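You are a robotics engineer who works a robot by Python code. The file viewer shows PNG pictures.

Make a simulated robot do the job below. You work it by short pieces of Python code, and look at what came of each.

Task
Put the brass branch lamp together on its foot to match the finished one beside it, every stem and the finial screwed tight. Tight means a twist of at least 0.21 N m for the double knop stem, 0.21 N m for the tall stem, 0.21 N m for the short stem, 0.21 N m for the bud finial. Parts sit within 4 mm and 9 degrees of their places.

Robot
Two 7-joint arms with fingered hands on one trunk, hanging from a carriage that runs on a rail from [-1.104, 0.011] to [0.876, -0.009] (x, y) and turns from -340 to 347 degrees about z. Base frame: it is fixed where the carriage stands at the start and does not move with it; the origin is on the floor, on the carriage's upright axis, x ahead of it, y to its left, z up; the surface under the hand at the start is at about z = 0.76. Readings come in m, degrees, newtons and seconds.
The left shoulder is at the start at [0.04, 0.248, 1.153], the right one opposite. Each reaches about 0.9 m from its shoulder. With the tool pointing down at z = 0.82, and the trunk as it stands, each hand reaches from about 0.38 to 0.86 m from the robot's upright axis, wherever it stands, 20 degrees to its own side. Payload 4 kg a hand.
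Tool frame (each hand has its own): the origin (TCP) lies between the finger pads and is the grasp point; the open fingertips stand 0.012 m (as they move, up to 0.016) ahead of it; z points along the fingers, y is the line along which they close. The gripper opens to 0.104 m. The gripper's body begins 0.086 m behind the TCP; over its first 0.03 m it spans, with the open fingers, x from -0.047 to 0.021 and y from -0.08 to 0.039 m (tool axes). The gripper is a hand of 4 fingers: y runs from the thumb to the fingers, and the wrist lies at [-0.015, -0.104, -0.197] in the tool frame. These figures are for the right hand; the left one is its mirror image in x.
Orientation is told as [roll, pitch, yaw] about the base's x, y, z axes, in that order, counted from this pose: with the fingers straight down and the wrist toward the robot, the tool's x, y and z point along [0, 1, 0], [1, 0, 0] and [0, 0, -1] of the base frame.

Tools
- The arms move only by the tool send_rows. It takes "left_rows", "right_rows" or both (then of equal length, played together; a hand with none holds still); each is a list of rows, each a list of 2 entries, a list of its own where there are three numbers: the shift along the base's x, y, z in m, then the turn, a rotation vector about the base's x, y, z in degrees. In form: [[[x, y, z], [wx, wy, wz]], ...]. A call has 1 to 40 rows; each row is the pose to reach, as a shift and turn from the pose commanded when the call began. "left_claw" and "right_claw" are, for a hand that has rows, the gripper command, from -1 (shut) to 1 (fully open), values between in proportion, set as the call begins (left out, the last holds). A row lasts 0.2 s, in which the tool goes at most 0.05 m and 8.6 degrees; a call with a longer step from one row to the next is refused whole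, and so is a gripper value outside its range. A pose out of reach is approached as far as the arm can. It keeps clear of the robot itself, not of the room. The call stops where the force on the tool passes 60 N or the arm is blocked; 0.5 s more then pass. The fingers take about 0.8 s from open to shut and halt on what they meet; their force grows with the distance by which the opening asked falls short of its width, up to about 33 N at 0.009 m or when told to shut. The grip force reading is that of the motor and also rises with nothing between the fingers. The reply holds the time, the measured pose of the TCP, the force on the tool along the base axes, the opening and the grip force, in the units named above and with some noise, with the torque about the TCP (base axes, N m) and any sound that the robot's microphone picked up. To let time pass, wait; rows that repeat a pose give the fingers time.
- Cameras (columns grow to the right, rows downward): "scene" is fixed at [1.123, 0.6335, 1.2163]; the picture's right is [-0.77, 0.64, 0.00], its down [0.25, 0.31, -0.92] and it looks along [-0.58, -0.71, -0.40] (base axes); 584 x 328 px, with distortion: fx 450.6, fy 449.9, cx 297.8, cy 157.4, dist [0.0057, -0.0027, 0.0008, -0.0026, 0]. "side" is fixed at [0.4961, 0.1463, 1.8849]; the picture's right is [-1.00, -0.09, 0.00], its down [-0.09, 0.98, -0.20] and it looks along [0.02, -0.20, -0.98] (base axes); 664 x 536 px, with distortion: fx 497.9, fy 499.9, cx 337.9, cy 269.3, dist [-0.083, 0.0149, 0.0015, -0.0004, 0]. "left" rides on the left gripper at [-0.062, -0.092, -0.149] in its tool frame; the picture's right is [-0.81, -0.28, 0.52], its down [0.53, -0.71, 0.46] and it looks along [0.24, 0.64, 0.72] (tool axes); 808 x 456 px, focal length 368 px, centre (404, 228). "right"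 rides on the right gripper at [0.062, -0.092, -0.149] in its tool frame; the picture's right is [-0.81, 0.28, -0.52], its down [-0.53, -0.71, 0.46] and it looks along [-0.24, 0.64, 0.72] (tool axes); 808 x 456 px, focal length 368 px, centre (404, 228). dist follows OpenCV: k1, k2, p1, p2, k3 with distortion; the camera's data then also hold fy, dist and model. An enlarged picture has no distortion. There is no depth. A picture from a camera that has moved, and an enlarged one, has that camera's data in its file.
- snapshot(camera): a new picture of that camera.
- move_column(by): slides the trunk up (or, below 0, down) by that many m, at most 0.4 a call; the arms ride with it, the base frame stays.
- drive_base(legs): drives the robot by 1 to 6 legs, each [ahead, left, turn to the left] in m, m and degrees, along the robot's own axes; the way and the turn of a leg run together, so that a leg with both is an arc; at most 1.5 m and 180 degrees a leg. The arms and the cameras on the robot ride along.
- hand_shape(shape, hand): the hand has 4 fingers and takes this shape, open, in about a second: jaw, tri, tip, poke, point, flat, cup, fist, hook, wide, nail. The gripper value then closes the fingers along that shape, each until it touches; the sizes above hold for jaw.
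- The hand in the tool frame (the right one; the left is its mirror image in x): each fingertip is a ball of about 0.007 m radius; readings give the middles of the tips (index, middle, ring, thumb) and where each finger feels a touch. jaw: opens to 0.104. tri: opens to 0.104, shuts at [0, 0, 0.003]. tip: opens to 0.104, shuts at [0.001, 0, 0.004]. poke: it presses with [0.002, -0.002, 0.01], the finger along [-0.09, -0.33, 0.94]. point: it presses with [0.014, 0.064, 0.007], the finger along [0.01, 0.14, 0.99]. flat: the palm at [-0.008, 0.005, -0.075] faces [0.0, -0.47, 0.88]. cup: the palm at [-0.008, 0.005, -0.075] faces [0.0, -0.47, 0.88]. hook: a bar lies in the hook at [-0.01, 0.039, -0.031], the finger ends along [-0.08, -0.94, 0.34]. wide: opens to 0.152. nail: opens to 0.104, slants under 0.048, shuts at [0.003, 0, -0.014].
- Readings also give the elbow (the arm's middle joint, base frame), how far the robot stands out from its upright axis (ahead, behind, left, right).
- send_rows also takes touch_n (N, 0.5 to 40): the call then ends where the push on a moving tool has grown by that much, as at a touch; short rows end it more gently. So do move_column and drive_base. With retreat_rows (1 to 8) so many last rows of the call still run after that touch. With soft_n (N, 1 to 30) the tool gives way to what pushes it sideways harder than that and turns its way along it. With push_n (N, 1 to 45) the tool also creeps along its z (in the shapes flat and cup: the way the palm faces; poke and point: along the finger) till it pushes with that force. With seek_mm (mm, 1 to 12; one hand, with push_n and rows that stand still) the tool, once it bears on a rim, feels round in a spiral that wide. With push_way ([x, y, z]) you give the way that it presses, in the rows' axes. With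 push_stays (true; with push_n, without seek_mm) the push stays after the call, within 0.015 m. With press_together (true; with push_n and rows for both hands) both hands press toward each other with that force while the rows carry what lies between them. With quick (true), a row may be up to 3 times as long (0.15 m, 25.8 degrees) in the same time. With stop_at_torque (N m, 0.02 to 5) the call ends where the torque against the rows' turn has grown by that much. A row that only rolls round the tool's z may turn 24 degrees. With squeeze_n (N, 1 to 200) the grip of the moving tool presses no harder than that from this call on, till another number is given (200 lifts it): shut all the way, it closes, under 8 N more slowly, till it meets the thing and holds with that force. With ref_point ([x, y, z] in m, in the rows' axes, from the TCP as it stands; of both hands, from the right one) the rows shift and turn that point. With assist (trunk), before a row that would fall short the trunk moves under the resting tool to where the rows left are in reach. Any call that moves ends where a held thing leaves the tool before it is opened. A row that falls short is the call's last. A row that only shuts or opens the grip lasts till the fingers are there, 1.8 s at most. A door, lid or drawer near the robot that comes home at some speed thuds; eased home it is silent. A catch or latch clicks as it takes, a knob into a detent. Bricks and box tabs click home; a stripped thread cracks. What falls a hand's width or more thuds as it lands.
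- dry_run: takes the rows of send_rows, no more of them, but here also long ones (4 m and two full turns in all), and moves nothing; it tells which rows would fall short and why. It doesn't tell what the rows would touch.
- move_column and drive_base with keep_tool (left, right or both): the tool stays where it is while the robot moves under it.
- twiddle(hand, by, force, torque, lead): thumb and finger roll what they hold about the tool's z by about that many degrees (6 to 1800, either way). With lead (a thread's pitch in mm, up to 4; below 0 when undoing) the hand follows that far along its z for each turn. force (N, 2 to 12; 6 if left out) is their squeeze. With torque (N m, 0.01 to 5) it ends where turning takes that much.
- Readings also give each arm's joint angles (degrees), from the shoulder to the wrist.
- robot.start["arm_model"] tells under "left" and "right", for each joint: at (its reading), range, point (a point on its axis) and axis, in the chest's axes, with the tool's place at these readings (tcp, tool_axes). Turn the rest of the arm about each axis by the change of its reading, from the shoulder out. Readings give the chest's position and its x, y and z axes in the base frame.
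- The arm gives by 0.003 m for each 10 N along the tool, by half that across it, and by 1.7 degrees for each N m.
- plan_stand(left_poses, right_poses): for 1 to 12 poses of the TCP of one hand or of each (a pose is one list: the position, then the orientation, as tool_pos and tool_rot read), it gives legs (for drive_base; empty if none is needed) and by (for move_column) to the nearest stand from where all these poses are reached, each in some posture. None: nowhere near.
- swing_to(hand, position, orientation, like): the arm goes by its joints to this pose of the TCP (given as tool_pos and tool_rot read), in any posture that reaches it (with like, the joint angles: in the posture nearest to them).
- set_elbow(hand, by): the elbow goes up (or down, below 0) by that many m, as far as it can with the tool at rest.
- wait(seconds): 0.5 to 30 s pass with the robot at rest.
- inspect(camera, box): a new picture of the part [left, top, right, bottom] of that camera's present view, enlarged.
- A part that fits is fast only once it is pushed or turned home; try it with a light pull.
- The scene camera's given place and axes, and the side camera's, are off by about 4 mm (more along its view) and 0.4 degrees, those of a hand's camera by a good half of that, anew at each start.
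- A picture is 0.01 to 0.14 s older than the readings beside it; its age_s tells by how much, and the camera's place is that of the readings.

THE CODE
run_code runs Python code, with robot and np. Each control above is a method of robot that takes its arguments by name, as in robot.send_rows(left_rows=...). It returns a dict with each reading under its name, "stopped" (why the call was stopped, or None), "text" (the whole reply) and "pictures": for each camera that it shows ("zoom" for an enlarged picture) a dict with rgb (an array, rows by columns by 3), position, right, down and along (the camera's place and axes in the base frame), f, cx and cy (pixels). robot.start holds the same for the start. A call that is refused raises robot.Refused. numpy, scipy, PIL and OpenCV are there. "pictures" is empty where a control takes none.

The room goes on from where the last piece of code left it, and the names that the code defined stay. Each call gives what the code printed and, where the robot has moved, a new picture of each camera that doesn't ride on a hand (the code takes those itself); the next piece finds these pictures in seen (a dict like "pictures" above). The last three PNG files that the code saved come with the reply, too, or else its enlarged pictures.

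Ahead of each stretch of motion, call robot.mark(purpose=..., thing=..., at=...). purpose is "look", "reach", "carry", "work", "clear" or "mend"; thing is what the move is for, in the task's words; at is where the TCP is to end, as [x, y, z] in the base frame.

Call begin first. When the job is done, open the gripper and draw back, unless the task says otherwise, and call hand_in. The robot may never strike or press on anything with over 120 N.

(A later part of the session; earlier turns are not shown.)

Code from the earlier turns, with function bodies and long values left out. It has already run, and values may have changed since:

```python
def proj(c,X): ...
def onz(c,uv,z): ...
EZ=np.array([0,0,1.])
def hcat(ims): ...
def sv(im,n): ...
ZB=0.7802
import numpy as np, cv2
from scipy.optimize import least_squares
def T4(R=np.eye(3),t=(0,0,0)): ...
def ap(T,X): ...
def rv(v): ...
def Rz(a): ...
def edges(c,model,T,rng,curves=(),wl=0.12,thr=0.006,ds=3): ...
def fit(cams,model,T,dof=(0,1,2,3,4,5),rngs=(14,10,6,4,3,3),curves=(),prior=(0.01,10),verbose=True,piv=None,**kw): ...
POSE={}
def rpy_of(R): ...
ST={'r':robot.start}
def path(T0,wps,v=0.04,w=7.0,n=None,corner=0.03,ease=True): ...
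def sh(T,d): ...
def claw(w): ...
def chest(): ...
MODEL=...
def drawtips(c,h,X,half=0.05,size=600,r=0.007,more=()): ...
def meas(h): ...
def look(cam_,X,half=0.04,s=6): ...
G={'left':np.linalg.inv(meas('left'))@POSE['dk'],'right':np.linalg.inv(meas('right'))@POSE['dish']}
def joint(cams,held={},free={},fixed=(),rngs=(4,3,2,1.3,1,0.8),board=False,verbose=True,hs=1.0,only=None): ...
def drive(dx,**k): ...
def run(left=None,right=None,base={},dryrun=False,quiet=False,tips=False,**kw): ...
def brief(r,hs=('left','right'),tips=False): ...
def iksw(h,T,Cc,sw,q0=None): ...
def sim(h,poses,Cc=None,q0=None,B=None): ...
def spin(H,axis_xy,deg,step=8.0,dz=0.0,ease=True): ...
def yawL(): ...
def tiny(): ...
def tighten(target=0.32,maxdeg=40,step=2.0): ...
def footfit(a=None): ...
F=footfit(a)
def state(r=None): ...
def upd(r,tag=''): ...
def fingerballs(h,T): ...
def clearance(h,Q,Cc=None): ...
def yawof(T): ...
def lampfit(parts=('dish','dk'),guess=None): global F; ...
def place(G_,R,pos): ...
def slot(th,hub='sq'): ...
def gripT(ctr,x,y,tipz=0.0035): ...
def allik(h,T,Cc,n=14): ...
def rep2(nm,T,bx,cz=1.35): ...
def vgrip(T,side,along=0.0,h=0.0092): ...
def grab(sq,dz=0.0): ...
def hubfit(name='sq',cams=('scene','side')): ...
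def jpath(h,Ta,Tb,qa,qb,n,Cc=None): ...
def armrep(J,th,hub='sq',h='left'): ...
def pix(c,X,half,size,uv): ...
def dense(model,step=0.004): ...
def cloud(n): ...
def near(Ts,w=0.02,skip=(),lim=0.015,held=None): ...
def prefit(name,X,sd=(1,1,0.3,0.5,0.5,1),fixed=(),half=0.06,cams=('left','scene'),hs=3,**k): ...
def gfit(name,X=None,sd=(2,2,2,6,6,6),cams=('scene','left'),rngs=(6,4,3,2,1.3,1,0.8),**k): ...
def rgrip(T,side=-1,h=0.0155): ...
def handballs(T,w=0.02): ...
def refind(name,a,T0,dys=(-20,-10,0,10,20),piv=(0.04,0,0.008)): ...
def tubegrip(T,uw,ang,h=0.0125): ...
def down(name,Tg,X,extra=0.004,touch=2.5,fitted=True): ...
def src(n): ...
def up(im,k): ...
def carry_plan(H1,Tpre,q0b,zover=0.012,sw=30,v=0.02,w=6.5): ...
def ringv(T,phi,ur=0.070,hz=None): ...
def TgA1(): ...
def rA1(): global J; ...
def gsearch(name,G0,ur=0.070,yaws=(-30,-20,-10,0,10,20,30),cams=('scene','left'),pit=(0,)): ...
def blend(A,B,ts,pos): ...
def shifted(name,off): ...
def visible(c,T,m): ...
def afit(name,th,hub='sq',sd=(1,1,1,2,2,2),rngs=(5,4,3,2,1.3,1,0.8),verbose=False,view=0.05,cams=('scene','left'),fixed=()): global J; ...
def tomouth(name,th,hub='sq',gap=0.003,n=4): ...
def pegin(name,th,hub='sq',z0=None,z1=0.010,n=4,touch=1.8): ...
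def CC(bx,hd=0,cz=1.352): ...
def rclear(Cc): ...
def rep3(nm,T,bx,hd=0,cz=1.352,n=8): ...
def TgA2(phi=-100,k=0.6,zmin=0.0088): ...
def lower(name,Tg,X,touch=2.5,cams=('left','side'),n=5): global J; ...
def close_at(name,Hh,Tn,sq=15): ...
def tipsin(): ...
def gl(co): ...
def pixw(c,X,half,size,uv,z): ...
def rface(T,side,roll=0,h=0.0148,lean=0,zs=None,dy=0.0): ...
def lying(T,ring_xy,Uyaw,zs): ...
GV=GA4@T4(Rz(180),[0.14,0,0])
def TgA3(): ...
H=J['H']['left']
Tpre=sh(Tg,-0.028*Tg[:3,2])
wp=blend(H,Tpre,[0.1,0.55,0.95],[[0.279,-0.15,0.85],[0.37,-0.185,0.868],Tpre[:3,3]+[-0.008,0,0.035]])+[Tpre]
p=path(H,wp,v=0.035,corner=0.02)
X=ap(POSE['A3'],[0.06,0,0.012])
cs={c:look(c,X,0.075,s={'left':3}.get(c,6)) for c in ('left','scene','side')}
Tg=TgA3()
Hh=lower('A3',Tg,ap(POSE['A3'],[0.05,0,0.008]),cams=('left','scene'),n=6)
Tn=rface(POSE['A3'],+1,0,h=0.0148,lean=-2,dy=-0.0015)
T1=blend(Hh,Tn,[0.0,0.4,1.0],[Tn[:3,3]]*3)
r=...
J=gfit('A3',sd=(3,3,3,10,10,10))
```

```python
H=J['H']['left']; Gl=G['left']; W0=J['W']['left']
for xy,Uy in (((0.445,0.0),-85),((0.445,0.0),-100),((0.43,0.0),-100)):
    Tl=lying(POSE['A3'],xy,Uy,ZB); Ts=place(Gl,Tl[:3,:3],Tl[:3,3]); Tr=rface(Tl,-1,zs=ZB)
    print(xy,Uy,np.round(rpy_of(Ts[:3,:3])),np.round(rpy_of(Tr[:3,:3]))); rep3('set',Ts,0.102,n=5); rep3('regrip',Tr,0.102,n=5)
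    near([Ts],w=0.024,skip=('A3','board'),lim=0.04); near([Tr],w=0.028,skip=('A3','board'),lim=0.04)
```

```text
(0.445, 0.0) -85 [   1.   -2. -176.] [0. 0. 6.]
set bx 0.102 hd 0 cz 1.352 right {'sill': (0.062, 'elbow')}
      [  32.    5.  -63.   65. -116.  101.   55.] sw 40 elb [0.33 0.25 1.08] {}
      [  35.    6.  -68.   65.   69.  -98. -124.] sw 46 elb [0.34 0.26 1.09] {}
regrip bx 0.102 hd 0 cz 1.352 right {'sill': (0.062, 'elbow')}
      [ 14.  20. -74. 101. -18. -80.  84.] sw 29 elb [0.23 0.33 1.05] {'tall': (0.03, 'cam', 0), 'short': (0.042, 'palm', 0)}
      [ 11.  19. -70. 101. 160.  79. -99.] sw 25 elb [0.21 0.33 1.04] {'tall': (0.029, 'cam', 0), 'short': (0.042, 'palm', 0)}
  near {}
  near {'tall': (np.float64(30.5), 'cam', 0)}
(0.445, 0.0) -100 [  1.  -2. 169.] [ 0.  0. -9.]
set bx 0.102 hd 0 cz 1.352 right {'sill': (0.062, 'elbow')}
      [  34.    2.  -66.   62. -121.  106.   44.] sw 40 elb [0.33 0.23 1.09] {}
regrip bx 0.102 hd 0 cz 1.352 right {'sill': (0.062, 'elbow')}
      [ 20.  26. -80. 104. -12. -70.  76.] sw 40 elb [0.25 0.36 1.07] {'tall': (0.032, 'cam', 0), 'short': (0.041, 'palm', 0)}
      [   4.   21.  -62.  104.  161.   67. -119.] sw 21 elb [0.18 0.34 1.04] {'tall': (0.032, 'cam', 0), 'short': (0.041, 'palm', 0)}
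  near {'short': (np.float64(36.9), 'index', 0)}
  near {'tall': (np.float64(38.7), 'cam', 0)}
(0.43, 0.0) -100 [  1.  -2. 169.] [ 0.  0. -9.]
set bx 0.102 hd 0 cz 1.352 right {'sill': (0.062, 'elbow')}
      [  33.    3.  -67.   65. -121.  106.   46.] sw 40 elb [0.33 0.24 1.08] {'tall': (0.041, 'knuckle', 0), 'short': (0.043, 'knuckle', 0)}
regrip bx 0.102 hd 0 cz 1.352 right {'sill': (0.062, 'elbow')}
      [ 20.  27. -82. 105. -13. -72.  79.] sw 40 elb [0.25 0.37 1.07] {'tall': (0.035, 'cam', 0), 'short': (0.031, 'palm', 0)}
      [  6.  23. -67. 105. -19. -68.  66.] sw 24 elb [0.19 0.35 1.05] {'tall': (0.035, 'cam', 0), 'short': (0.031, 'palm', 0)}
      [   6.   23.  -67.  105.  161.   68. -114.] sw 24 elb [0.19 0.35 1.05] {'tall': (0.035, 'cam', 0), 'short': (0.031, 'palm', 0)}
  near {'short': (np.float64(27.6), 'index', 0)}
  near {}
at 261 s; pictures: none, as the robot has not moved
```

```python
Tl=lying(POSE['A3'],(0.447,0.0),-85,ZB); Ts=place(Gl,Tl[:3,:3],Tl[:3,3]); Tpre=sh(Ts,[0,0,0.014])
wp=blend(H,Tpre,[0.0,0.25,0.75,1.0],[H[:3,3]+[0.002,0.002,0.05],[0.478,-0.12,0.85],[0.465,-0.04,0.845],Tpre[:3,3]+[0.001,-0.003,0.012]])+[Tpre]
p=path(H,wp,v=0.024,w=6,corner=0.015); print(len(p)); near(p[2:],w=0.004,skip=('A3',),held=('A3',Gl),lim=0.03); Q=sim('left',p)
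if run(left=p,base={'left':H},dryrun=True):
    robot.mark(purpose='carry',thing='long arm (lay it turned round, for a thumb-up grip)',at=Ts[:3,3].round(3).tolist())
    r=run(left=p,base={'left':H})
    J=gfit('A3',sd=(2,2,2,5,5,5),board=True,cams=('scene','left','side')); tipsin()
    print('lowest points over board',[round(float((ap(J['W']['left'],m)[:,2].min()-ZB)*1000),1) for m in MODEL['A3']])
```

```text
20
  near {'board': (np.float64(11.6), 'held', 17)}
  sim left [  45.    9.  -82.   67.   83.  -91. -120.] e 0.000 sw 62 min j2 -0 elb [0.37 0.27 1.12] {'table': (0.039, 'knuckle', 0), 'tall': (0.049, 'cam', 0)}
20 rows: every row is in reach
   left rows 20 err mm [-1.5 -0.  -1.3] deg [0.1 0.1 0.1]
t=265.7  {'left joints allow a turn': [80.0, -210.0], 'stands out': [0.591, 0.094, 0.346, 0.38], 'chest position': [0.1017, -0.0001, 1.3503], 'stops so far': 2}
  left tool_pos=[0.4409,-0.0008,0.8117] tool_rot=[0.4,-1.8,-175.7] force=[0.4,-0.3,-0.6] torque=[-0.02,0.01,0.03] width=0.001 finger_force=16.1 joint angles=[44.7,9.6,-81.7,68.2,82.9,-91.8,-119.3] elbow=[0.3735,0.2718,1.1249]
   scene/left 285/334 0.13 | scene/0 149/149 0.12 | left/left 330/375 0.15 | left/0 65/65 0.25 | side/left 279/403 0.23 | side/0 25/104 0.27
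    h left [ 1.8 -1.   0.8 -0.  -0.  -0. ] sd [0.3 0.1 0.4 0.1 0.1 0.1]
    g left [ 0.7 -0.8 -2.9  3.7 -3.4  1.5] sd [0.1 0.4 0.3 0.3 0.2 0.2]
   A3 rel F [-434.6  -10.2   42.7] tilt [-104.2 -167.6]
   in-hand change: deg [4.1 0.7 3.2] tips [[-8.9, 5.8, 5.5], [9.4, 6.7, 3.9], [0.9, -9.3, 1.0]] touch [[-8.4, 2.1, 3.2], [9.9, 3.9, 2.9], None, [2.5, -9.3, 1.6]] 16.1
   tips in part [[60.6, 1.5, 17.1], [79.0, 1.1, 17.1], [70.0, 0.5, 1.1]] part yaw -88.5
lowest points over board [10.8, 10.4, 10.2, 10.2, 11.4, 11.9, 17.8, 18.4, 14.6, 11.4, 12.9]
at 266 s; pictures: scene, side, a.png
```

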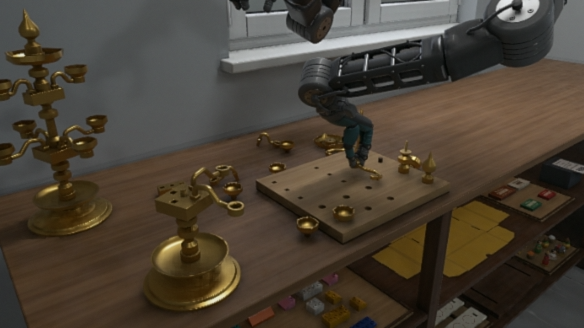

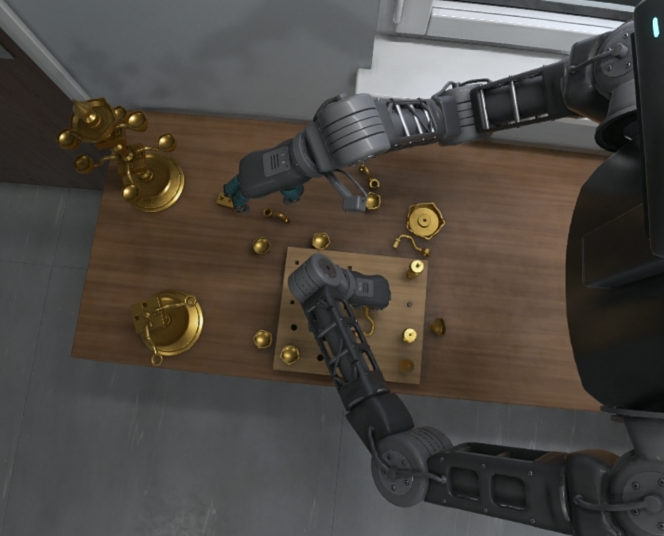

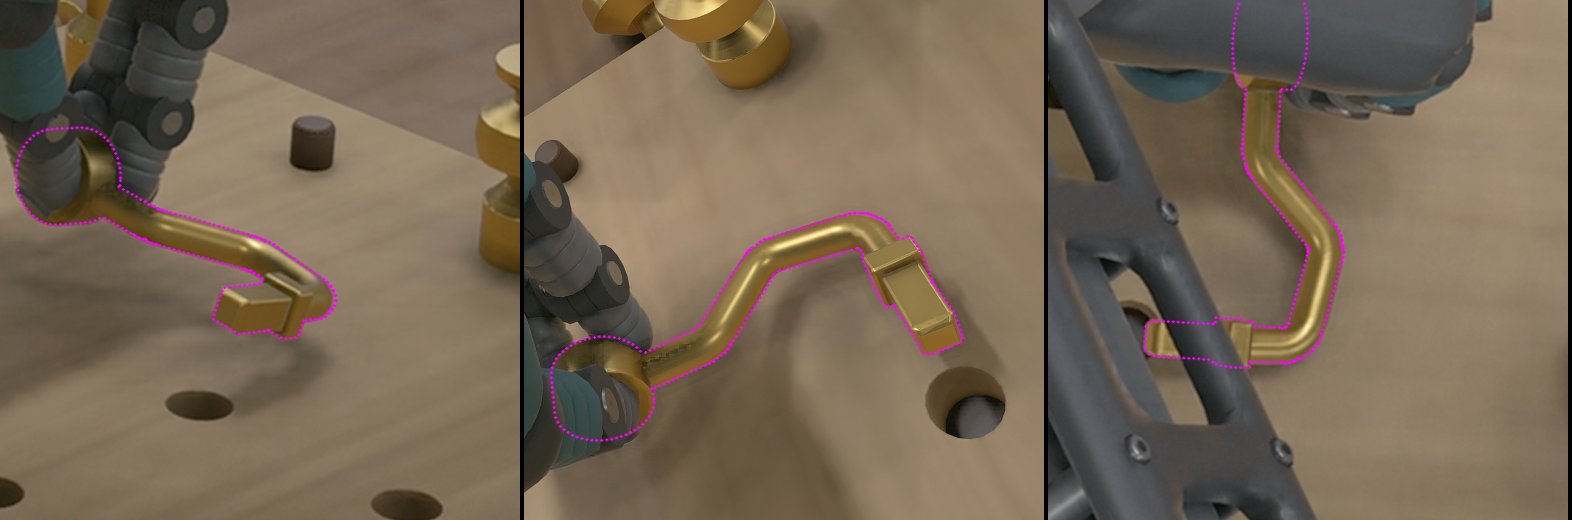

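```python
H=J['H']['left']; Ts=sh(H,[0,0,-0.0125])
r=run(left=path(H,[Ts],n=4),base={'left':H},touch_n=2.5)
POSE['A3']=lying(POSE['A3'],ap(J['W']['left'],[0.07,0,0.0073])[:2],yawof(J['W']['left']),ZB)
H=meas('left'); c=ap(POSE['A3'],[0.07,0,0.0073])
Tr=rface(POSE['A3'],-1,zs=ZB); Tpre=sh(Tr,[0,0,0.03]); dyaw=(rpy_of(Tr[:3,:3])[2]-rpy_of(H[:3,:3])[2])%360; print(dyaw)
H1=sh(H,[0,0,0.03]); p=spin(H1,c[:2],dyaw,step=20)
near(p,w=0.028,lim=0.03); Q=sim('left',[H1]+p)
robot.mark(purpose='reach',thing='long arm (its ring, thumb on the top side)',at=Tr[:3,3].round(3).tolist())
r=run(left=[H,H]+path(H,[H1],n=3)+spin(H1,H1[:2,3],dyaw,step=20),base={'left':H},left_claw=claw(0.027))
J=prefit('A3',ap(POSE['A3'],[0.045,0,0.008]),sd=(3,3,0.5,2,2,3),cams=('left','scene','side'))
print(np.round(POSE['A3'],4)); print(np.round(J['H']['left'][:3,3]-rface(POSE['A3'],-1,zs=ZB)[:3,3],4))
```

```text
left rows 4 err mm [-0.7  1.1  1.6] deg [0.  0.1 0. ]
t=266.8  {'left joints allow a turn': [80.0, -210.0], 'stands out': [0.591, 0.094, 0.341, 0.38], 'chest position': [0.1017, -0.0003, 1.3503], 'stops so far': 2}
  left tool_pos=[0.442,-0.0007,0.8016] tool_rot=[0.4,-1.9,-175.7] force=[-0.4,0.5,-0.6] torque=[0.03,0.02,-0.01] width=0.0005 finger_force=16.0 joint angles=[44.2,8.7,-82.0,65.8,82.4,-91.0,-120.8] elbow=[0.372,0.2685,1.1188]
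178.2803177474747
  near {'A3': (np.float64(16.9), 'thumb', 2)}
  sim left [-12.   6. -46. 106. -35. -69.  53.] e 0.000 sw -6 min j2 6 elb [0.1  0.26 1.03] {}
   left rows 16 err mm [ 0.1 -1.2  0.3] deg [-0.2 -0.1  0. ]
t=271.3  {'left joints allow a turn': [270.0, -40.0], 'stands out': [0.591, 0.094, 0.356, 0.38], 'chest position': [0.1006, -0.0, 1.3526], 'stops so far': 2}
  left tool_pos=[0.4421,-0.0019,0.8319] tool_rot=[0.2,-2.0,2.6] force=[-0.1,0.8,0.1] torque=[0.0,-0.01,0.01] width=0.0287 finger_force=0.0 joint angles=[-8.5,10.9,-51.3,108.2,-32.5,-72.3,58.4] elbow=[0.1135,0.2856,1.0297]
   left/A3 173/385 0.19 | scene/A3 334/334 0.19 | side/A3 246/403 0.27
    h left [ 0.1  0.4  0.1  0.   0.  -0. ] sd [0.4 0.3 0.6 0.1 0.1 0.1]
    p A3 [-0.4 -0.   2.3  1.6  0.4 -0.3] sd [0.1 0.1 0.2 0.2 0.4 0.2]
[[ 0.0215 -0.1737 -0.9846  0.4521]
 [-0.9966  0.0749 -0.0349  0.0679]
 [ 0.0799  0.9819 -0.1715  0.7871]
 [ 0.      0.      0.      1.    ]]
[-0.0032  0.0011  0.0332]
at 271 s; pictures: scene, side, a.png
```

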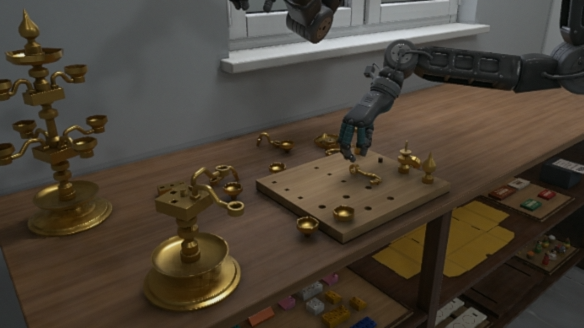

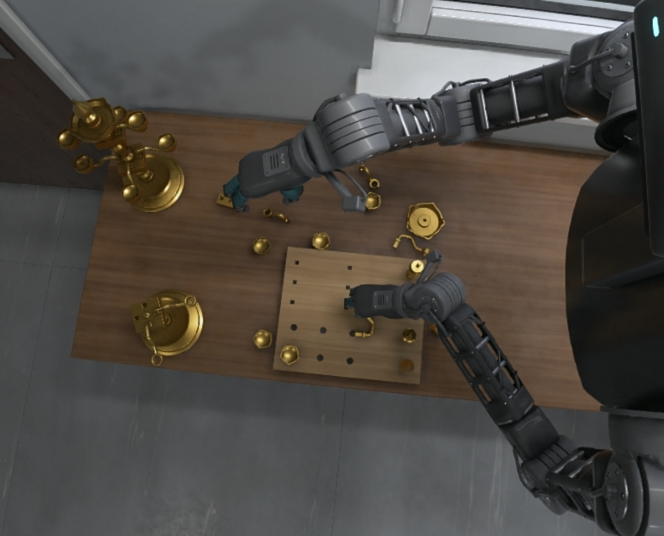

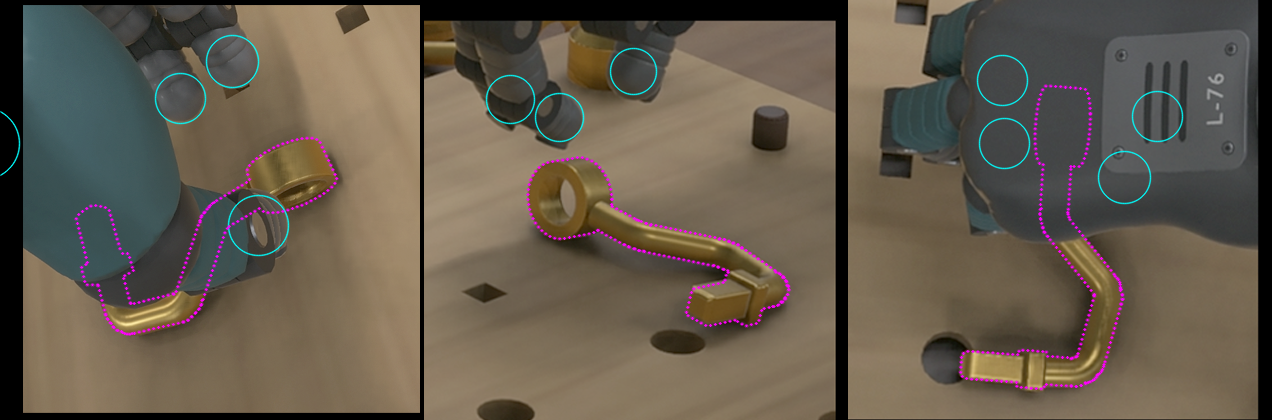

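```python
Tg=rface(POSE['A3'],-1,zs=ZB,h=0.0146); Hh=lower('A3',Tg,ap(POSE['A3'],[0.05,0,0.008]),cams=('left','scene'),n=5)
```

```text
lower: False [0.0, 0.3, -0.2] None err [-0.6 -0.5 -0.9] tips in part [[78.1, -5.3, -13.6], [60.5, -4.0, -12.5], [70.7, 3.9, 29.2]]
at 273 s; pictures: scene, side, a.png
```

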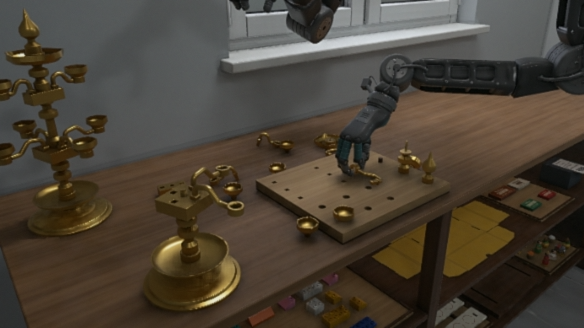

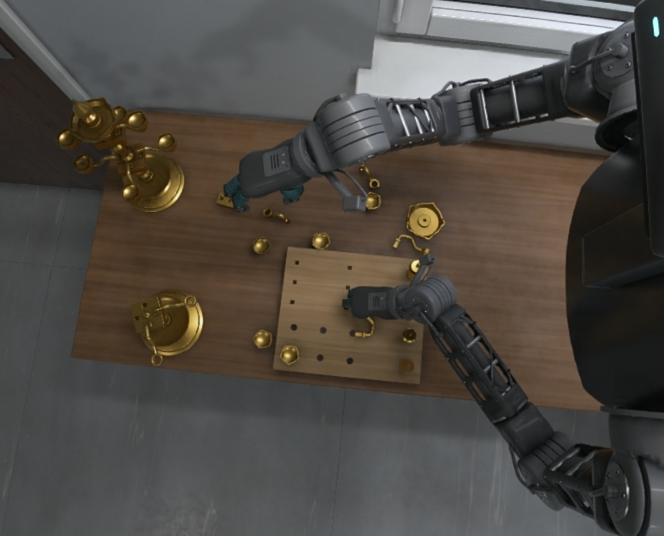

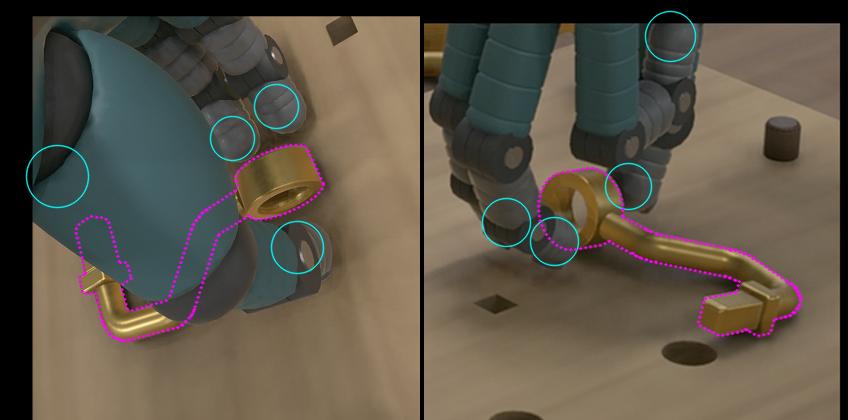

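```python
Tn=sh(Hh,[0.0005,0.0003,0.0012]); close_at('A3',Hh,Tn,sq=16)
G['left']=GV.copy(); J=gfit('A3',sd=(3,3,3,10,10,10),cams=('scene','left','side'),rngs=(14,9,6,4,3,2,1.3,1,0.8)); tipsin(); print(np.round(G['left'],3))
```

```text
close 15.5 0.0043 [0.03, 0.09, 0.54] [0.04, -0.01, -0.03]
   scene/left 332/368 0.19 | left/left 195/365 0.11 | side/left 242/399 0.27
    h left [-1.3 -0.2 -0.7 -0.  -0.   0. ] sd [0.3 0.3 0.5 0.1 0.1 0.1]
    g left [ 0.4 -4.3 -0.7 -0.5 -3.9  5.7] sd [0.3 0.4 0.3 0.4 0.2 0.2]
   A3 rel F [-435.5  -10.4   31.1] tilt [-78.8   8.3]
   in-hand change: deg [ 0.8 -6.3  2.7] tips [[-8.8, 6.8, 4.4], [6.5, 9.5, 4.4], [0.0, -8.2, 2.3]] touch [[-8.1, 2.7, 3.0], [9.5, 4.4, 3.5], None, [1.0, -7.6, 1.1]] 15.5
   tips in part [[77.9, 0.1, -3.4], [62.5, 1.1, -5.1], [70.0, -0.4, 12.3]] part yaw -91.2
[[-0.998  0.029  0.062  0.069]
 [-0.055  0.192 -0.98   0.008]
 [-0.04  -0.981 -0.189  0.007]
 [ 0.     0.     0.     1.   ]]
at 275 s; pictures: scene, side, a.png
```

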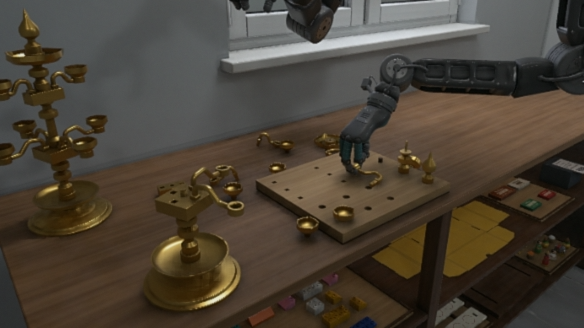

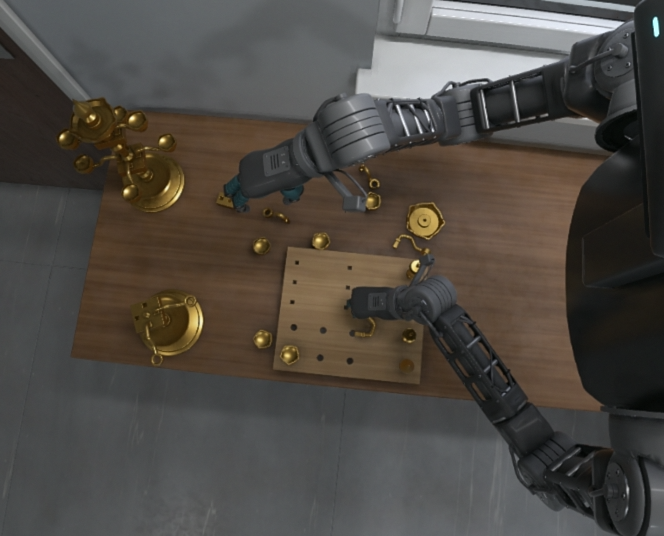

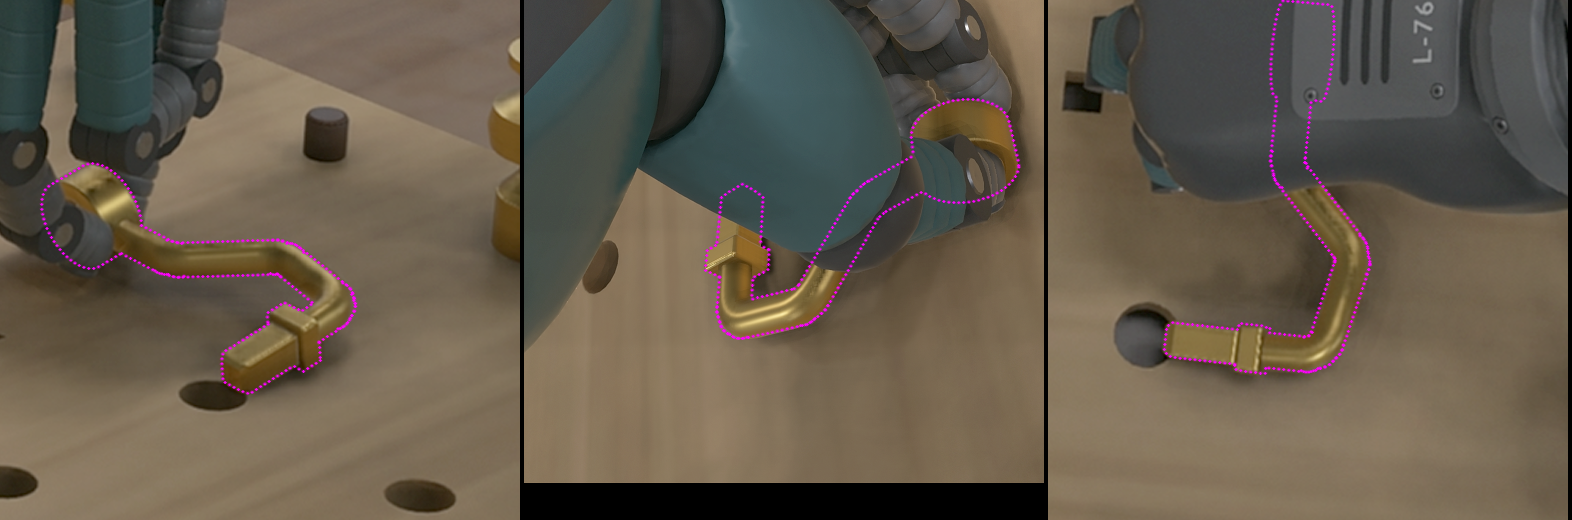

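```python
H=J['H']['left']; S=slot(24)
robot.mark(purpose='carry',thing='long arm to the square hub',at=place(G['left'],S[:3,:3],S[:3,3])[:3,3].round(3).tolist())
H1=sh(H,[0.012,0.02,0.10]); r=run(left=path(H,[sh(H,[0,0,0.03]),H1],v=0.022),base={'left':H},quiet=True)
r=drive(0.26)
J=gfit('A3',sd=(2,2,2,5,5,5),cams=('scene','left','side')); tipsin()
H=J['H']['left']; Gl=G['left']
Tpre=place(Gl,S[:3,:3],S[:3,3]+[0,0,0.0173+0.014]); Cc=chest(); qa=np.array(ST['r']['left_joint angles'])
qb,e,_=iksw('left',Tpre,Cc,30,q0=[22,26,-30,80,64,-57,130]); print(np.round(qb),e)
mid=jpath('left',H,Tpre,qa,qb,6)
for T,P_ in zip(mid,[[0.725,0.04,0.95],[0.755,0.075,0.99],[0.81,0.11,1.01],[0.875,0.13,1.012],[0.94,0.13,0.995],Tpre[:3,3]+[0,0.003,0.015]]): T[:3,3]=P_
p=path(H,mid+[Tpre],v=0.024,w=7,corner=0.012); print(len(p))
near(p,w=0.004,skip=('A3',),held=('A3',Gl),lim=0.04); Q=sim('left',p); run(left=p,base={'left':H},dryrun=True)
```

```text
t=279.2  {'stands out': [0.591, 0.094, 0.372, 0.38], 'chest position': [0.3635, -0.0025, 1.3522], 'stops so far': 2}
  left tool_pos=[0.7204,0.0151,0.8989] tool_rot=[0.0,0.3,2.0] force=[-1.2,-0.1,-0.3] torque=[-0.02,-0.01,-0.02] width=0.0039 finger_force=15.7 joint angles=[-4.7,12.9,-49.0,118.9,-23.8,-82.9,50.9] elbow=[0.3949,0.2934,1.0309]
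  right tool_pos=[0.8946,-0.1022,1.1471] tool_rot=[-1.4,-8.7,12.2] force=[-0.1,-0.6,0.0] torque=[0.04,0.0,0.0] width=0.051 finger_force=0.0 joint angles=[27.8,13.5,-26.3,123.1,10.3,-97.5,21.9] elbow=[0.5804,-0.3135,1.081]
   scene/left 282/355 0.19 | left/left 122/367 0.13 | side/left 237/401 0.25
    h left [ 0.9  0.4  0.2 -0.   0.  -0. ] sd [0.4 0.4 0.7 0.1 0.1 0.1]
    g left [ 0.3 -2.6  1.4 -1.8  2.4  3.7] sd [0.4 0.5 0.4 0.4 0.2 0.2]
   A3 rel F [-162.6    7.4  128.1] tilt [-76.8  -3. ]
   in-hand change: deg [ 2.1 -3.1 -3. ] tips [[-7.5, 7.0, 1.5], [10.4, 6.8, 2.3], [0.3, -8.4, 1.3]] touch [[-8.3, 2.5, 3.1], [9.8, 3.6, 2.0], None, [1.7, -8.0, 2.3]] 15.7
   tips in part [[77.4, 2.6, -1.9], [59.5, 3.4, -1.5], [69.7, 0.1, 13.4]] part yaw -88.0
[ 25.  20. -21.  78.  61. -74. 121.] 2.2029422132783497e-13
24
  near {'A1': (np.float64(21.8), 'middle', 0), 'A4': (np.float64(18.1), 'held', 20), 'dk': (np.float64(12.4), 'held', 23), 'sq': (np.float64(14.1), 'held', 23)}
  sim left [ 27. -18.  27.  78.  13. -96.  92.] e 0.000 sw -31 min j2 -18 elb [0.57 0.16 1.08] {}
24 rows: every row is in reach
at 279 s; pictures: scene, side, a.png
```

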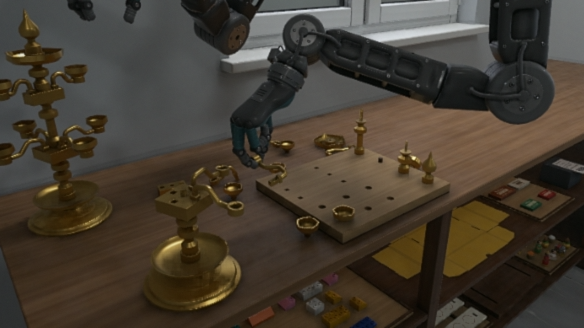

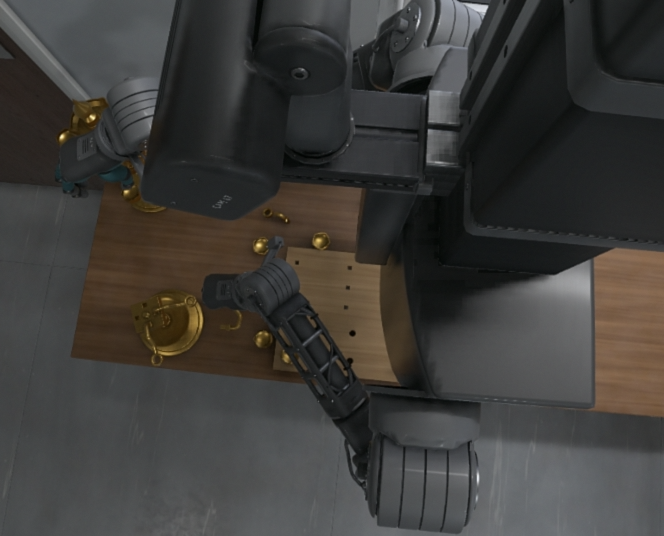

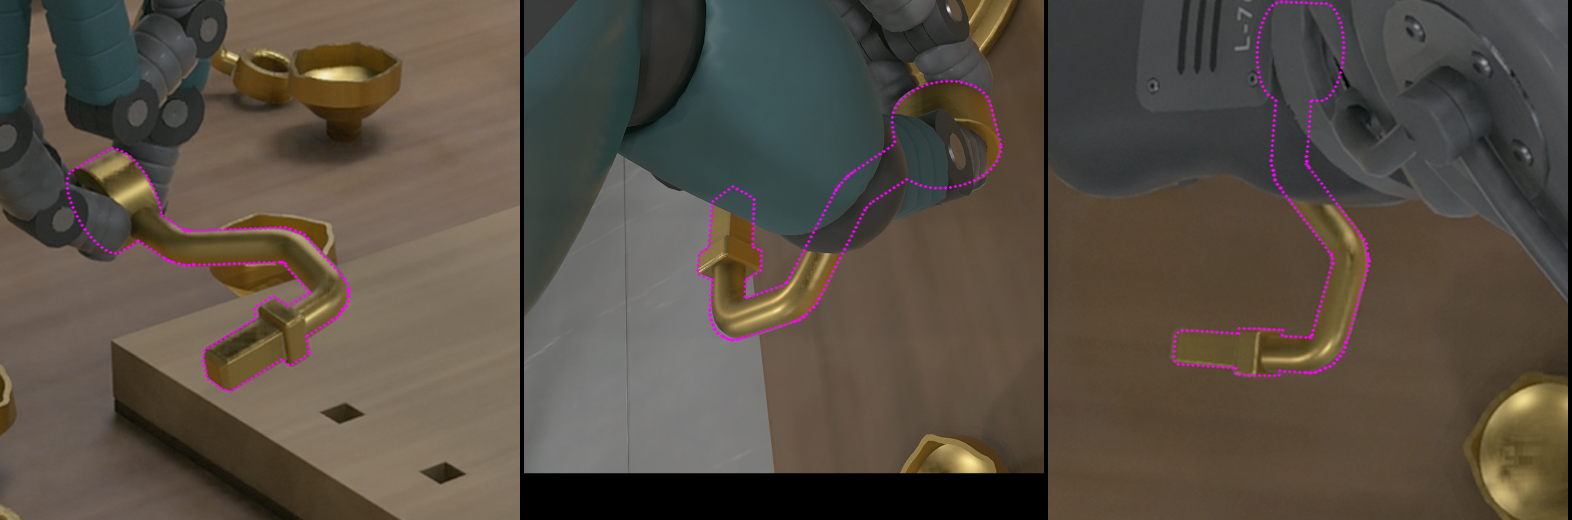

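```python
r=run(left=p,base={'left':H})
afit('A3',24,sd=(2,2,2,6,6,6),verbose=True,cams=('scene','left','side'),rngs=(12,8,5,4,3,2,1.3,1,0.8),view=0.06)
```

```text
left rows 24 err mm [-1.6  0.8  0.7] deg [0.2 0.1 0.1]
t=284.6  {'left joints allow a turn': [80.0, -70.0], 'stands out': [0.636, 0.094, 0.373, 0.38], 'chest position': [0.3635, -0.0023, 1.3526], 'stops so far': 2}
  left tool_pos=[0.9649,0.1172,0.9465] tool_rot=[5.7,76.9,114.7] force=[-0.2,-0.2,-0.6] torque=[0.01,-0.01,0.0] width=0.0025 finger_force=15.8 joint angles=[21.6,11.9,-9.9,79.4,51.0,-81.7,116.9] elbow=[0.5498,0.3104,1.0645]
   scene/left 30/388 0.35 | scene/sq 22/458 0.36 | left/left 84/372 0.28 | left/sq 82/494 0.14 | side/left 40/350 0.24 | side/sq 354/480 0.32
    h left [ 1.2 -3.6 -1.3  0.  -0.   0. ] sd [0.3 0.8 0.6 0.1 0.1 0.1]
    g left [ 1.2 -0.3 -3.5  6.5  4.4 -7.1] sd [0.5 0.6 0.5 1.  0.7 0.5]
    p sq [ 0.9  0.6  0.7  0.1  0.4 -1.9] sd [0.2 0.1 0.3 0.3 0.4 0.2]
   A3 rel F [ 16.2   7.9 178.1] tilt [ 6.4 -4.7]
   in-hand change: deg [-6.2  7.9 -3.3] tips [[-8.0, 5.3, 2.9], [10.0, 6.8, 3.9], [1.2, -6.0, 1.9]] touch [[-8.0, 3.4, -1.6], [6.5, 5.2, 9.6], None, [-0.1, -6.0, 1.9]] 15.8
   peg tip in slot frame [-3.6  3.9 11.2] rot [ 6.6  4.5 -5.1]
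at 285 s; pictures: scene, side, a.png
```

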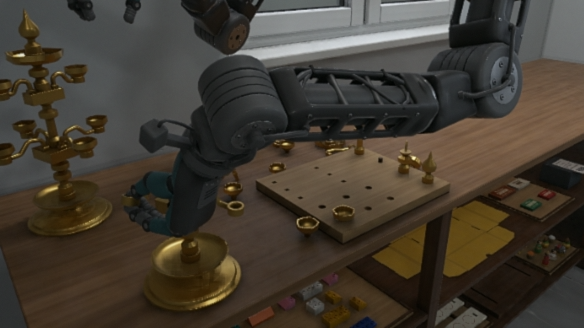

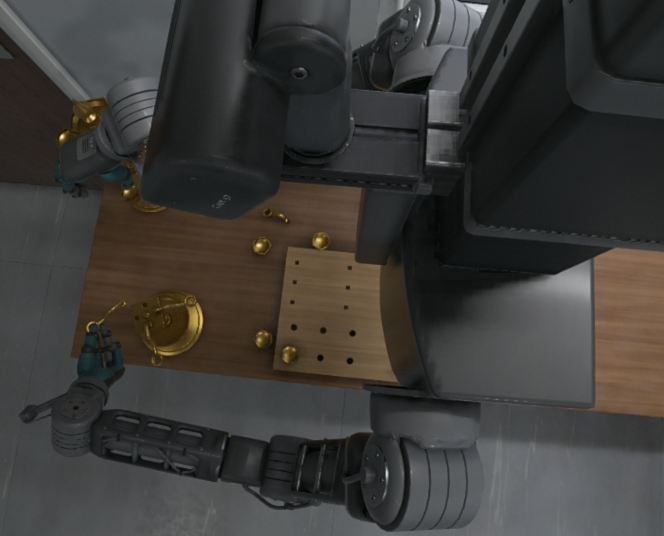

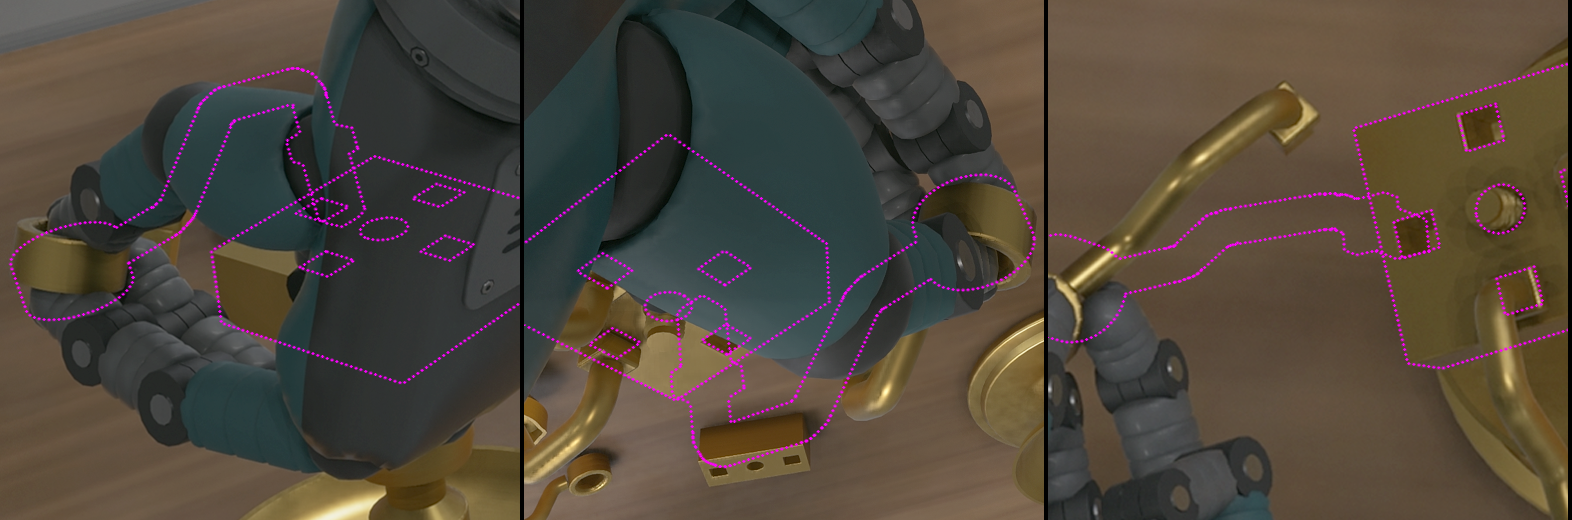

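```python
G['left']=gsearch('A3',Gl,yaws=(15,25,35),cams=('side','left','scene'))
X=ap(meas('left')@G['left'],[0.035,0,0.005])
J=gfit('A3',X=X,sd=(2,2,2,6,6,6),free={'sq':(1,1,0.3,0.3,0.3,2)},cams=('scene','left','side'),half=0.09,view=0.065); tipsin(); armrep(J,24); print(np.round(G['left'],3))
```

```text
gsearch 167 (35, 0) yaw 52.9
   scene/left 22/298 0.40 | scene/sq 20/413 0.61 | left/left 45/308 0.37 | left/sq 123/482 0.09 | side/left 273/341 0.23 | side/sq 307/358 0.18
    h left [ 3.5 -0.6  0.4  0.  -0.  -0. ] sd [0.3 0.8 0.6 0.1 0.1 0.1]
    g left [  1.    5.6  -2.5 -10.1  -0.8  -4.6] sd [0.7 0.3 0.7 0.5 0.6 0.3]
    p sq [ 1.2  0.5  0.2  0.1  0.1 -1.5] sd [0.1 0.1 0.2 0.3 0.3 0.3]
   A3 rel F [ 42.  -16.7 176.1] tilt [-9.8  7.4]
   in-hand change: deg [7.8 3.1 7.3] tips [[-8.0, 5.3, 2.9], [10.0, 6.8, 3.9], [1.2, -6.0, 1.9]] touch [[-8.0, 3.4, -1.6], [6.5, 5.2, 9.6], None, [-0.1, -6.0, 1.9]] 15.8
   tips in part [[74.5, 0.7, 3.7], [58.4, 9.0, 4.5], [66.1, 1.2, 15.7]] part yaw 48.5
   peg tip in slot frame [ 13.6 -33.8  10. ] rot [-11.7  -3.7  25.5]
[[-0.871  0.471  0.139  0.056]
 [ 0.075  0.407 -0.91   0.003]
 [-0.485 -0.782 -0.39   0.041]
 [ 0.     0.     0.     1.   ]]
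at 285 s; pictures: a.png
```

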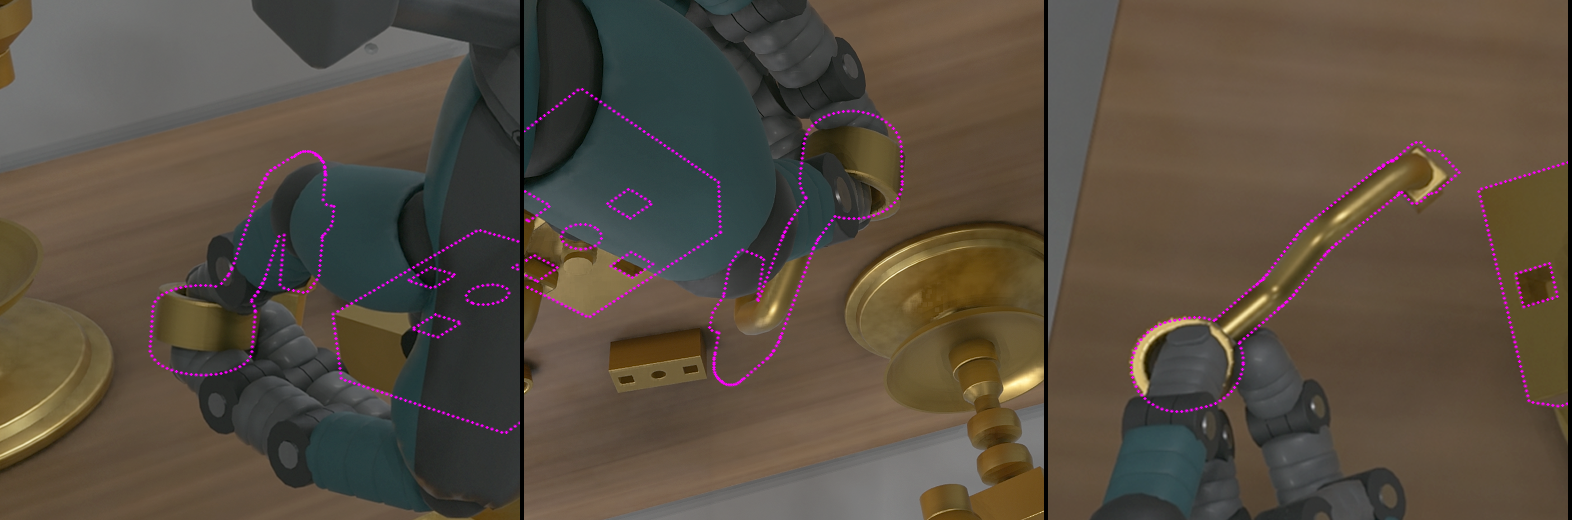

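```python
Hm=J['H']['left']; Xr=ap(Hm,[0,0,0.003])
cs={c:look(c,Xr+[-0.02,-0.02,-0.01],0.075,s={'left':4}.get(c,6)) for c in ('scene','left','side')}
c0=np.array([0.07,0,0.0073]); best=[]
for yw in (45,55):
  for pit in (0,-15,-30):
    for rol in (-15,0,15):
        R=Rz(yw)@rv([0,pit,0])@rv([rol,0,0]); T=T4(R,Xr-R@c0)
        T=fit(list(cs.values()),MODEL['A3'],T,rngs=(24,16,10,6,4),prior=(0.004,8),verbose=False,piv=ap(T,c0)); sc=[]
        for c in cs.values():
            X_,uv,N,w=edges(c,MODEL['A3'],T,4); sc.append(np.sum(w*(np.abs(np.sum((proj(c,ap(T,X_))-uv)*N,1))<2.0)))
        best.append((sum(sc),sc,T,(yw,pit,rol)))
best.sort(key=lambda b:-b[0])
for b in best[:6]: print(np.round(b[1]),b[3],np.round(b[2][:3,3]-F,4),np.round(b[2][:3,0],2),np.round(b[2][:3,2],2))
T=best[0][2]
sv(hcat([drawtips(c,'left',Xr+[-0.015,-0.015,-0.008],0.05,size=640,more=[(MODEL['A3'],T,())]) for c in cs.values()]),'a.png')
```

```text
[ 17. 175. 109.] (55, -15, 0) [ 0.0476 -0.0157  0.1617] [0.55 0.79 0.27] [-0.37 -0.06  0.93]
[ 18. 175. 108.] (55, -15, -15) [ 0.0477 -0.0157  0.1617] [0.55 0.79 0.27] [-0.37 -0.06  0.93]
[  8. 107.  94.] (45, 0, -15) [ 0.0357 -0.0145  0.1754] [0.7  0.71 0.04] [-0.14  0.08  0.99]
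[25. 91. 91.] (45, -15, 0) [ 0.0429 -0.0114  0.1608] [0.61 0.74 0.28] [-0.21 -0.19  0.96]
[ 15.  91. 100.] (55, -30, -15) [ 0.0534 -0.0145  0.1537] [0.47 0.79 0.4 ] [-0.42 -0.19  0.89]
[ 17. 120.  62.] (45, -15, -15) [ 0.0409 -0.0127  0.1578] [0.64 0.71 0.3 ] [-0.31 -0.12  0.94]
at 285 s; pictures: a.png
```

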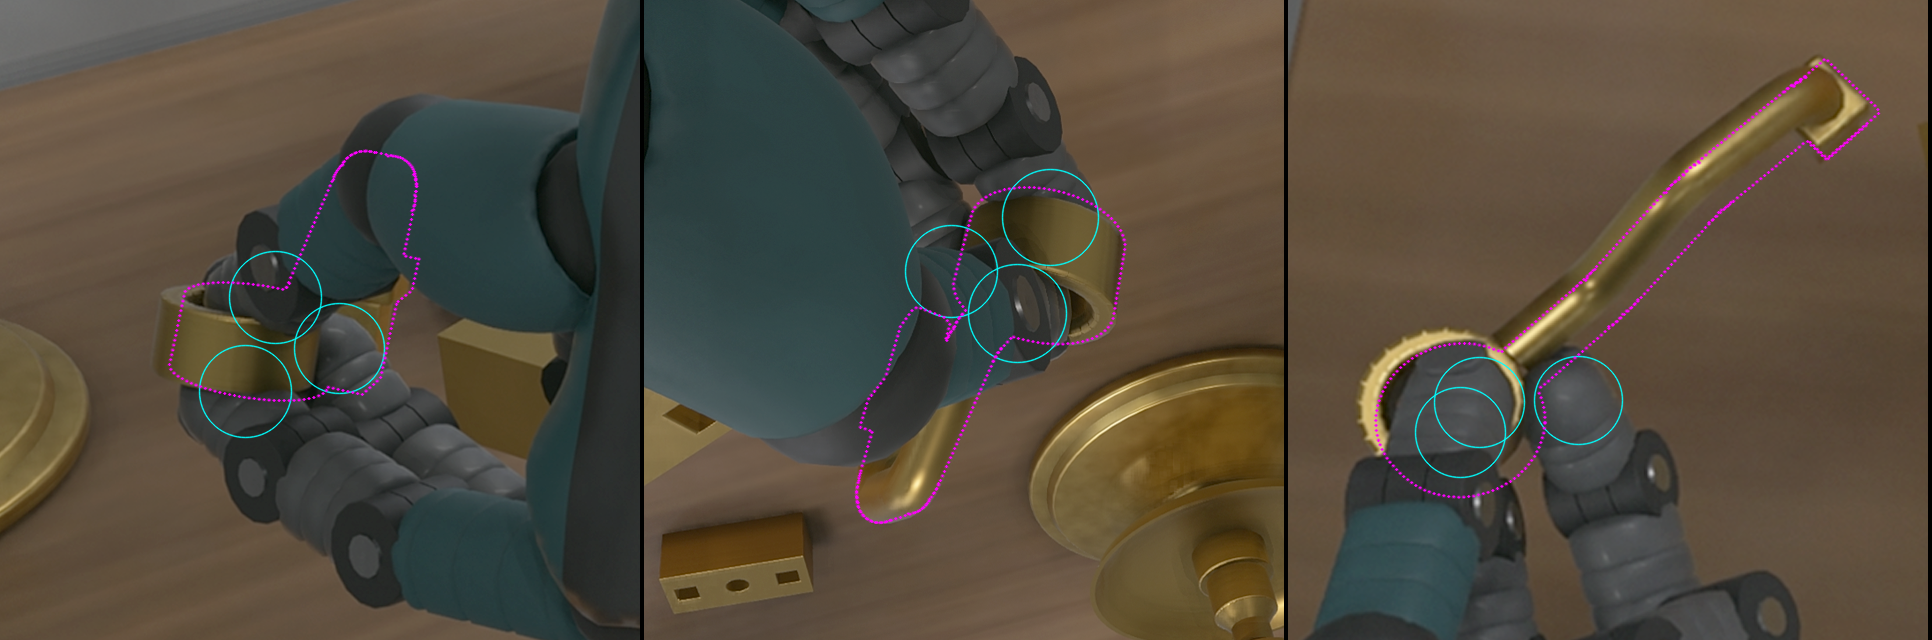

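```python
Xv=Xr+[-0.015,-0.015,-0.008]
def pixray(c,X,half,size,uv):
    zz=(np.asarray(X)-c['pos'])@c['R'][2]; m=proj(c,X); k=size/(2*half*c['f']/zz); return (np.array(uv)-size/2)/k+m
pr={'side':(156,402),'left':(401,265),'scene':(238,340)}
s_=least_squares(lambda P:np.concatenate([(proj(cs[c],P)-pixray(cs[c],Xv,0.05,640,uv))*((P-cs[c]['pos'])@cs[c]['R'][2])/cs[c]['f']*1000 for c,uv in pr.items()]),Xr); print(s_.x,np.round(s_.fun,1)); Pc=s_.x
best=[]
for dz in (-0.012,-0.02,-0.028):
  Pk=onz(cs['side'],pixray(cs['side'],Xv,0.05,640,(548,108)),Pc[2]+dz); Uv=(Pc-Pk); print(np.linalg.norm(Uv)); Uv/=np.linalg.norm(Uv)
  for rol in (-15,0,15):
    Vv=np.cross(EZ,Uv); Vv/=np.linalg.norm(Vv); R=np.c_[Uv,Vv,np.cross(Uv,Vv)]@rv([rol,2,0]); T=T4(R,Pc-R@c0)
    T=fit(list(cs.values()),MODEL['A3'],T,rngs=(16,10,6,4),prior=(0.002,8),verbose=False,piv=ap(T,c0)); sc=[]
    for c in cs.values():
        X_,uv,N,w=edges(c,MODEL['A3'],T,4); sc.append(np.sum(w*(np.abs(np.sum((proj(c,ap(T,X_))-uv)*N,1))<2.0)))
    best.append((sum(sc),sc,T,(dz,rol)))
best.sort(key=lambda b:-b[0])
for b in best[:4]: print(np.round(b[1]),b[3],np.round(b[2][:3,3]-F,4),np.round(b[2][:3,0],2),np.round(b[2][:3,2],2))
G['left']=np.linalg.inv(meas('left'))@best[0][2]
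J=gfit('A3',X=Xv,sd=(2,2,2,4,4,4),free={'sq':(1,1,0.3,0.3,0.3,2)},cams=('scene','left','side'),half=0.09,view=0.055); tipsin(); armrep(J,24); print(np.round(G['left'],3))
```

```text
[0.9726 0.1153 0.9434] [1.1 0.9 1.5 0.7 0.1 0.1]
0.07049718983170598
0.07058470887217945
0.07176130876329254
[ 23. 169.  46.] (-0.02, -15) [ 0.0453 -0.0233  0.1573] [0.58 0.78 0.25] [-0.36 -0.03  0.93]
[ 11.  79. 117.] (-0.028, 0) [ 0.0529 -0.015   0.1561] [0.47 0.8  0.37] [-0.35 -0.21  0.91]
[ 13. 105.  87.] (-0.028, -15) [ 0.0516 -0.0167  0.1572] [0.5  0.8  0.33] [-0.43 -0.11  0.9 ]
[ 17.  64. 117.] (-0.02, 0) [ 0.0433 -0.0129  0.1631] [0.6  0.77 0.24] [-0.1  -0.22  0.97]
   scene/left 38/258 0.11 | scene/sq 21/417 0.44 | left/left 120/285 0.16 | left/sq 115/492 0.14 | side/left 222/343 0.22 | side/sq 271/316 0.18
    h left [ 2.4 -0.6 -0.1 -0.1 -0.   0.1] sd [0.2 0.7 0.6 0.1 0.1 0.1]
    g left [ 3.7  1.5  1.6  4.4 -1.4 -0.3] sd [0.7 0.2 0.4 0.4 0.3 0.2]
    p sq [ 1.1  0.7  0.3  0.1 -0.  -1.9] sd [0.1 0.1 0.2 0.3 0.3 0.2]
   A3 rel F [ 47.8 -19.2 158.6] tilt [-18.5  -6. ]
   in-hand change: deg [-4.3 -1.  -1.4] tips [[-8.0, 5.3, 2.9], [10.0, 6.8, 3.9], [1.2, -6.0, 1.9]] touch [[-8.0, 3.4, -1.6], [6.5, 5.2, 9.6], None, [-0.1, -6.0, 1.9]] 15.8
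   tips in part [[75.4, 1.4, 1.6], [60.4, 10.3, 6.4], [70.6, 2.5, 15.4]] part yaw 53.7
   peg tip in slot frame [ 22.  -35.7  -6.9] rot [ -6.7 -18.4  29.4]
[[-0.788  0.506  0.352  0.05 ]
 [-0.16   0.384 -0.91   0.018]
 [-0.595 -0.773 -0.221  0.049]
 [ 0.     0.     0.     1.   ]]
at 285 s; pictures: a.png
```

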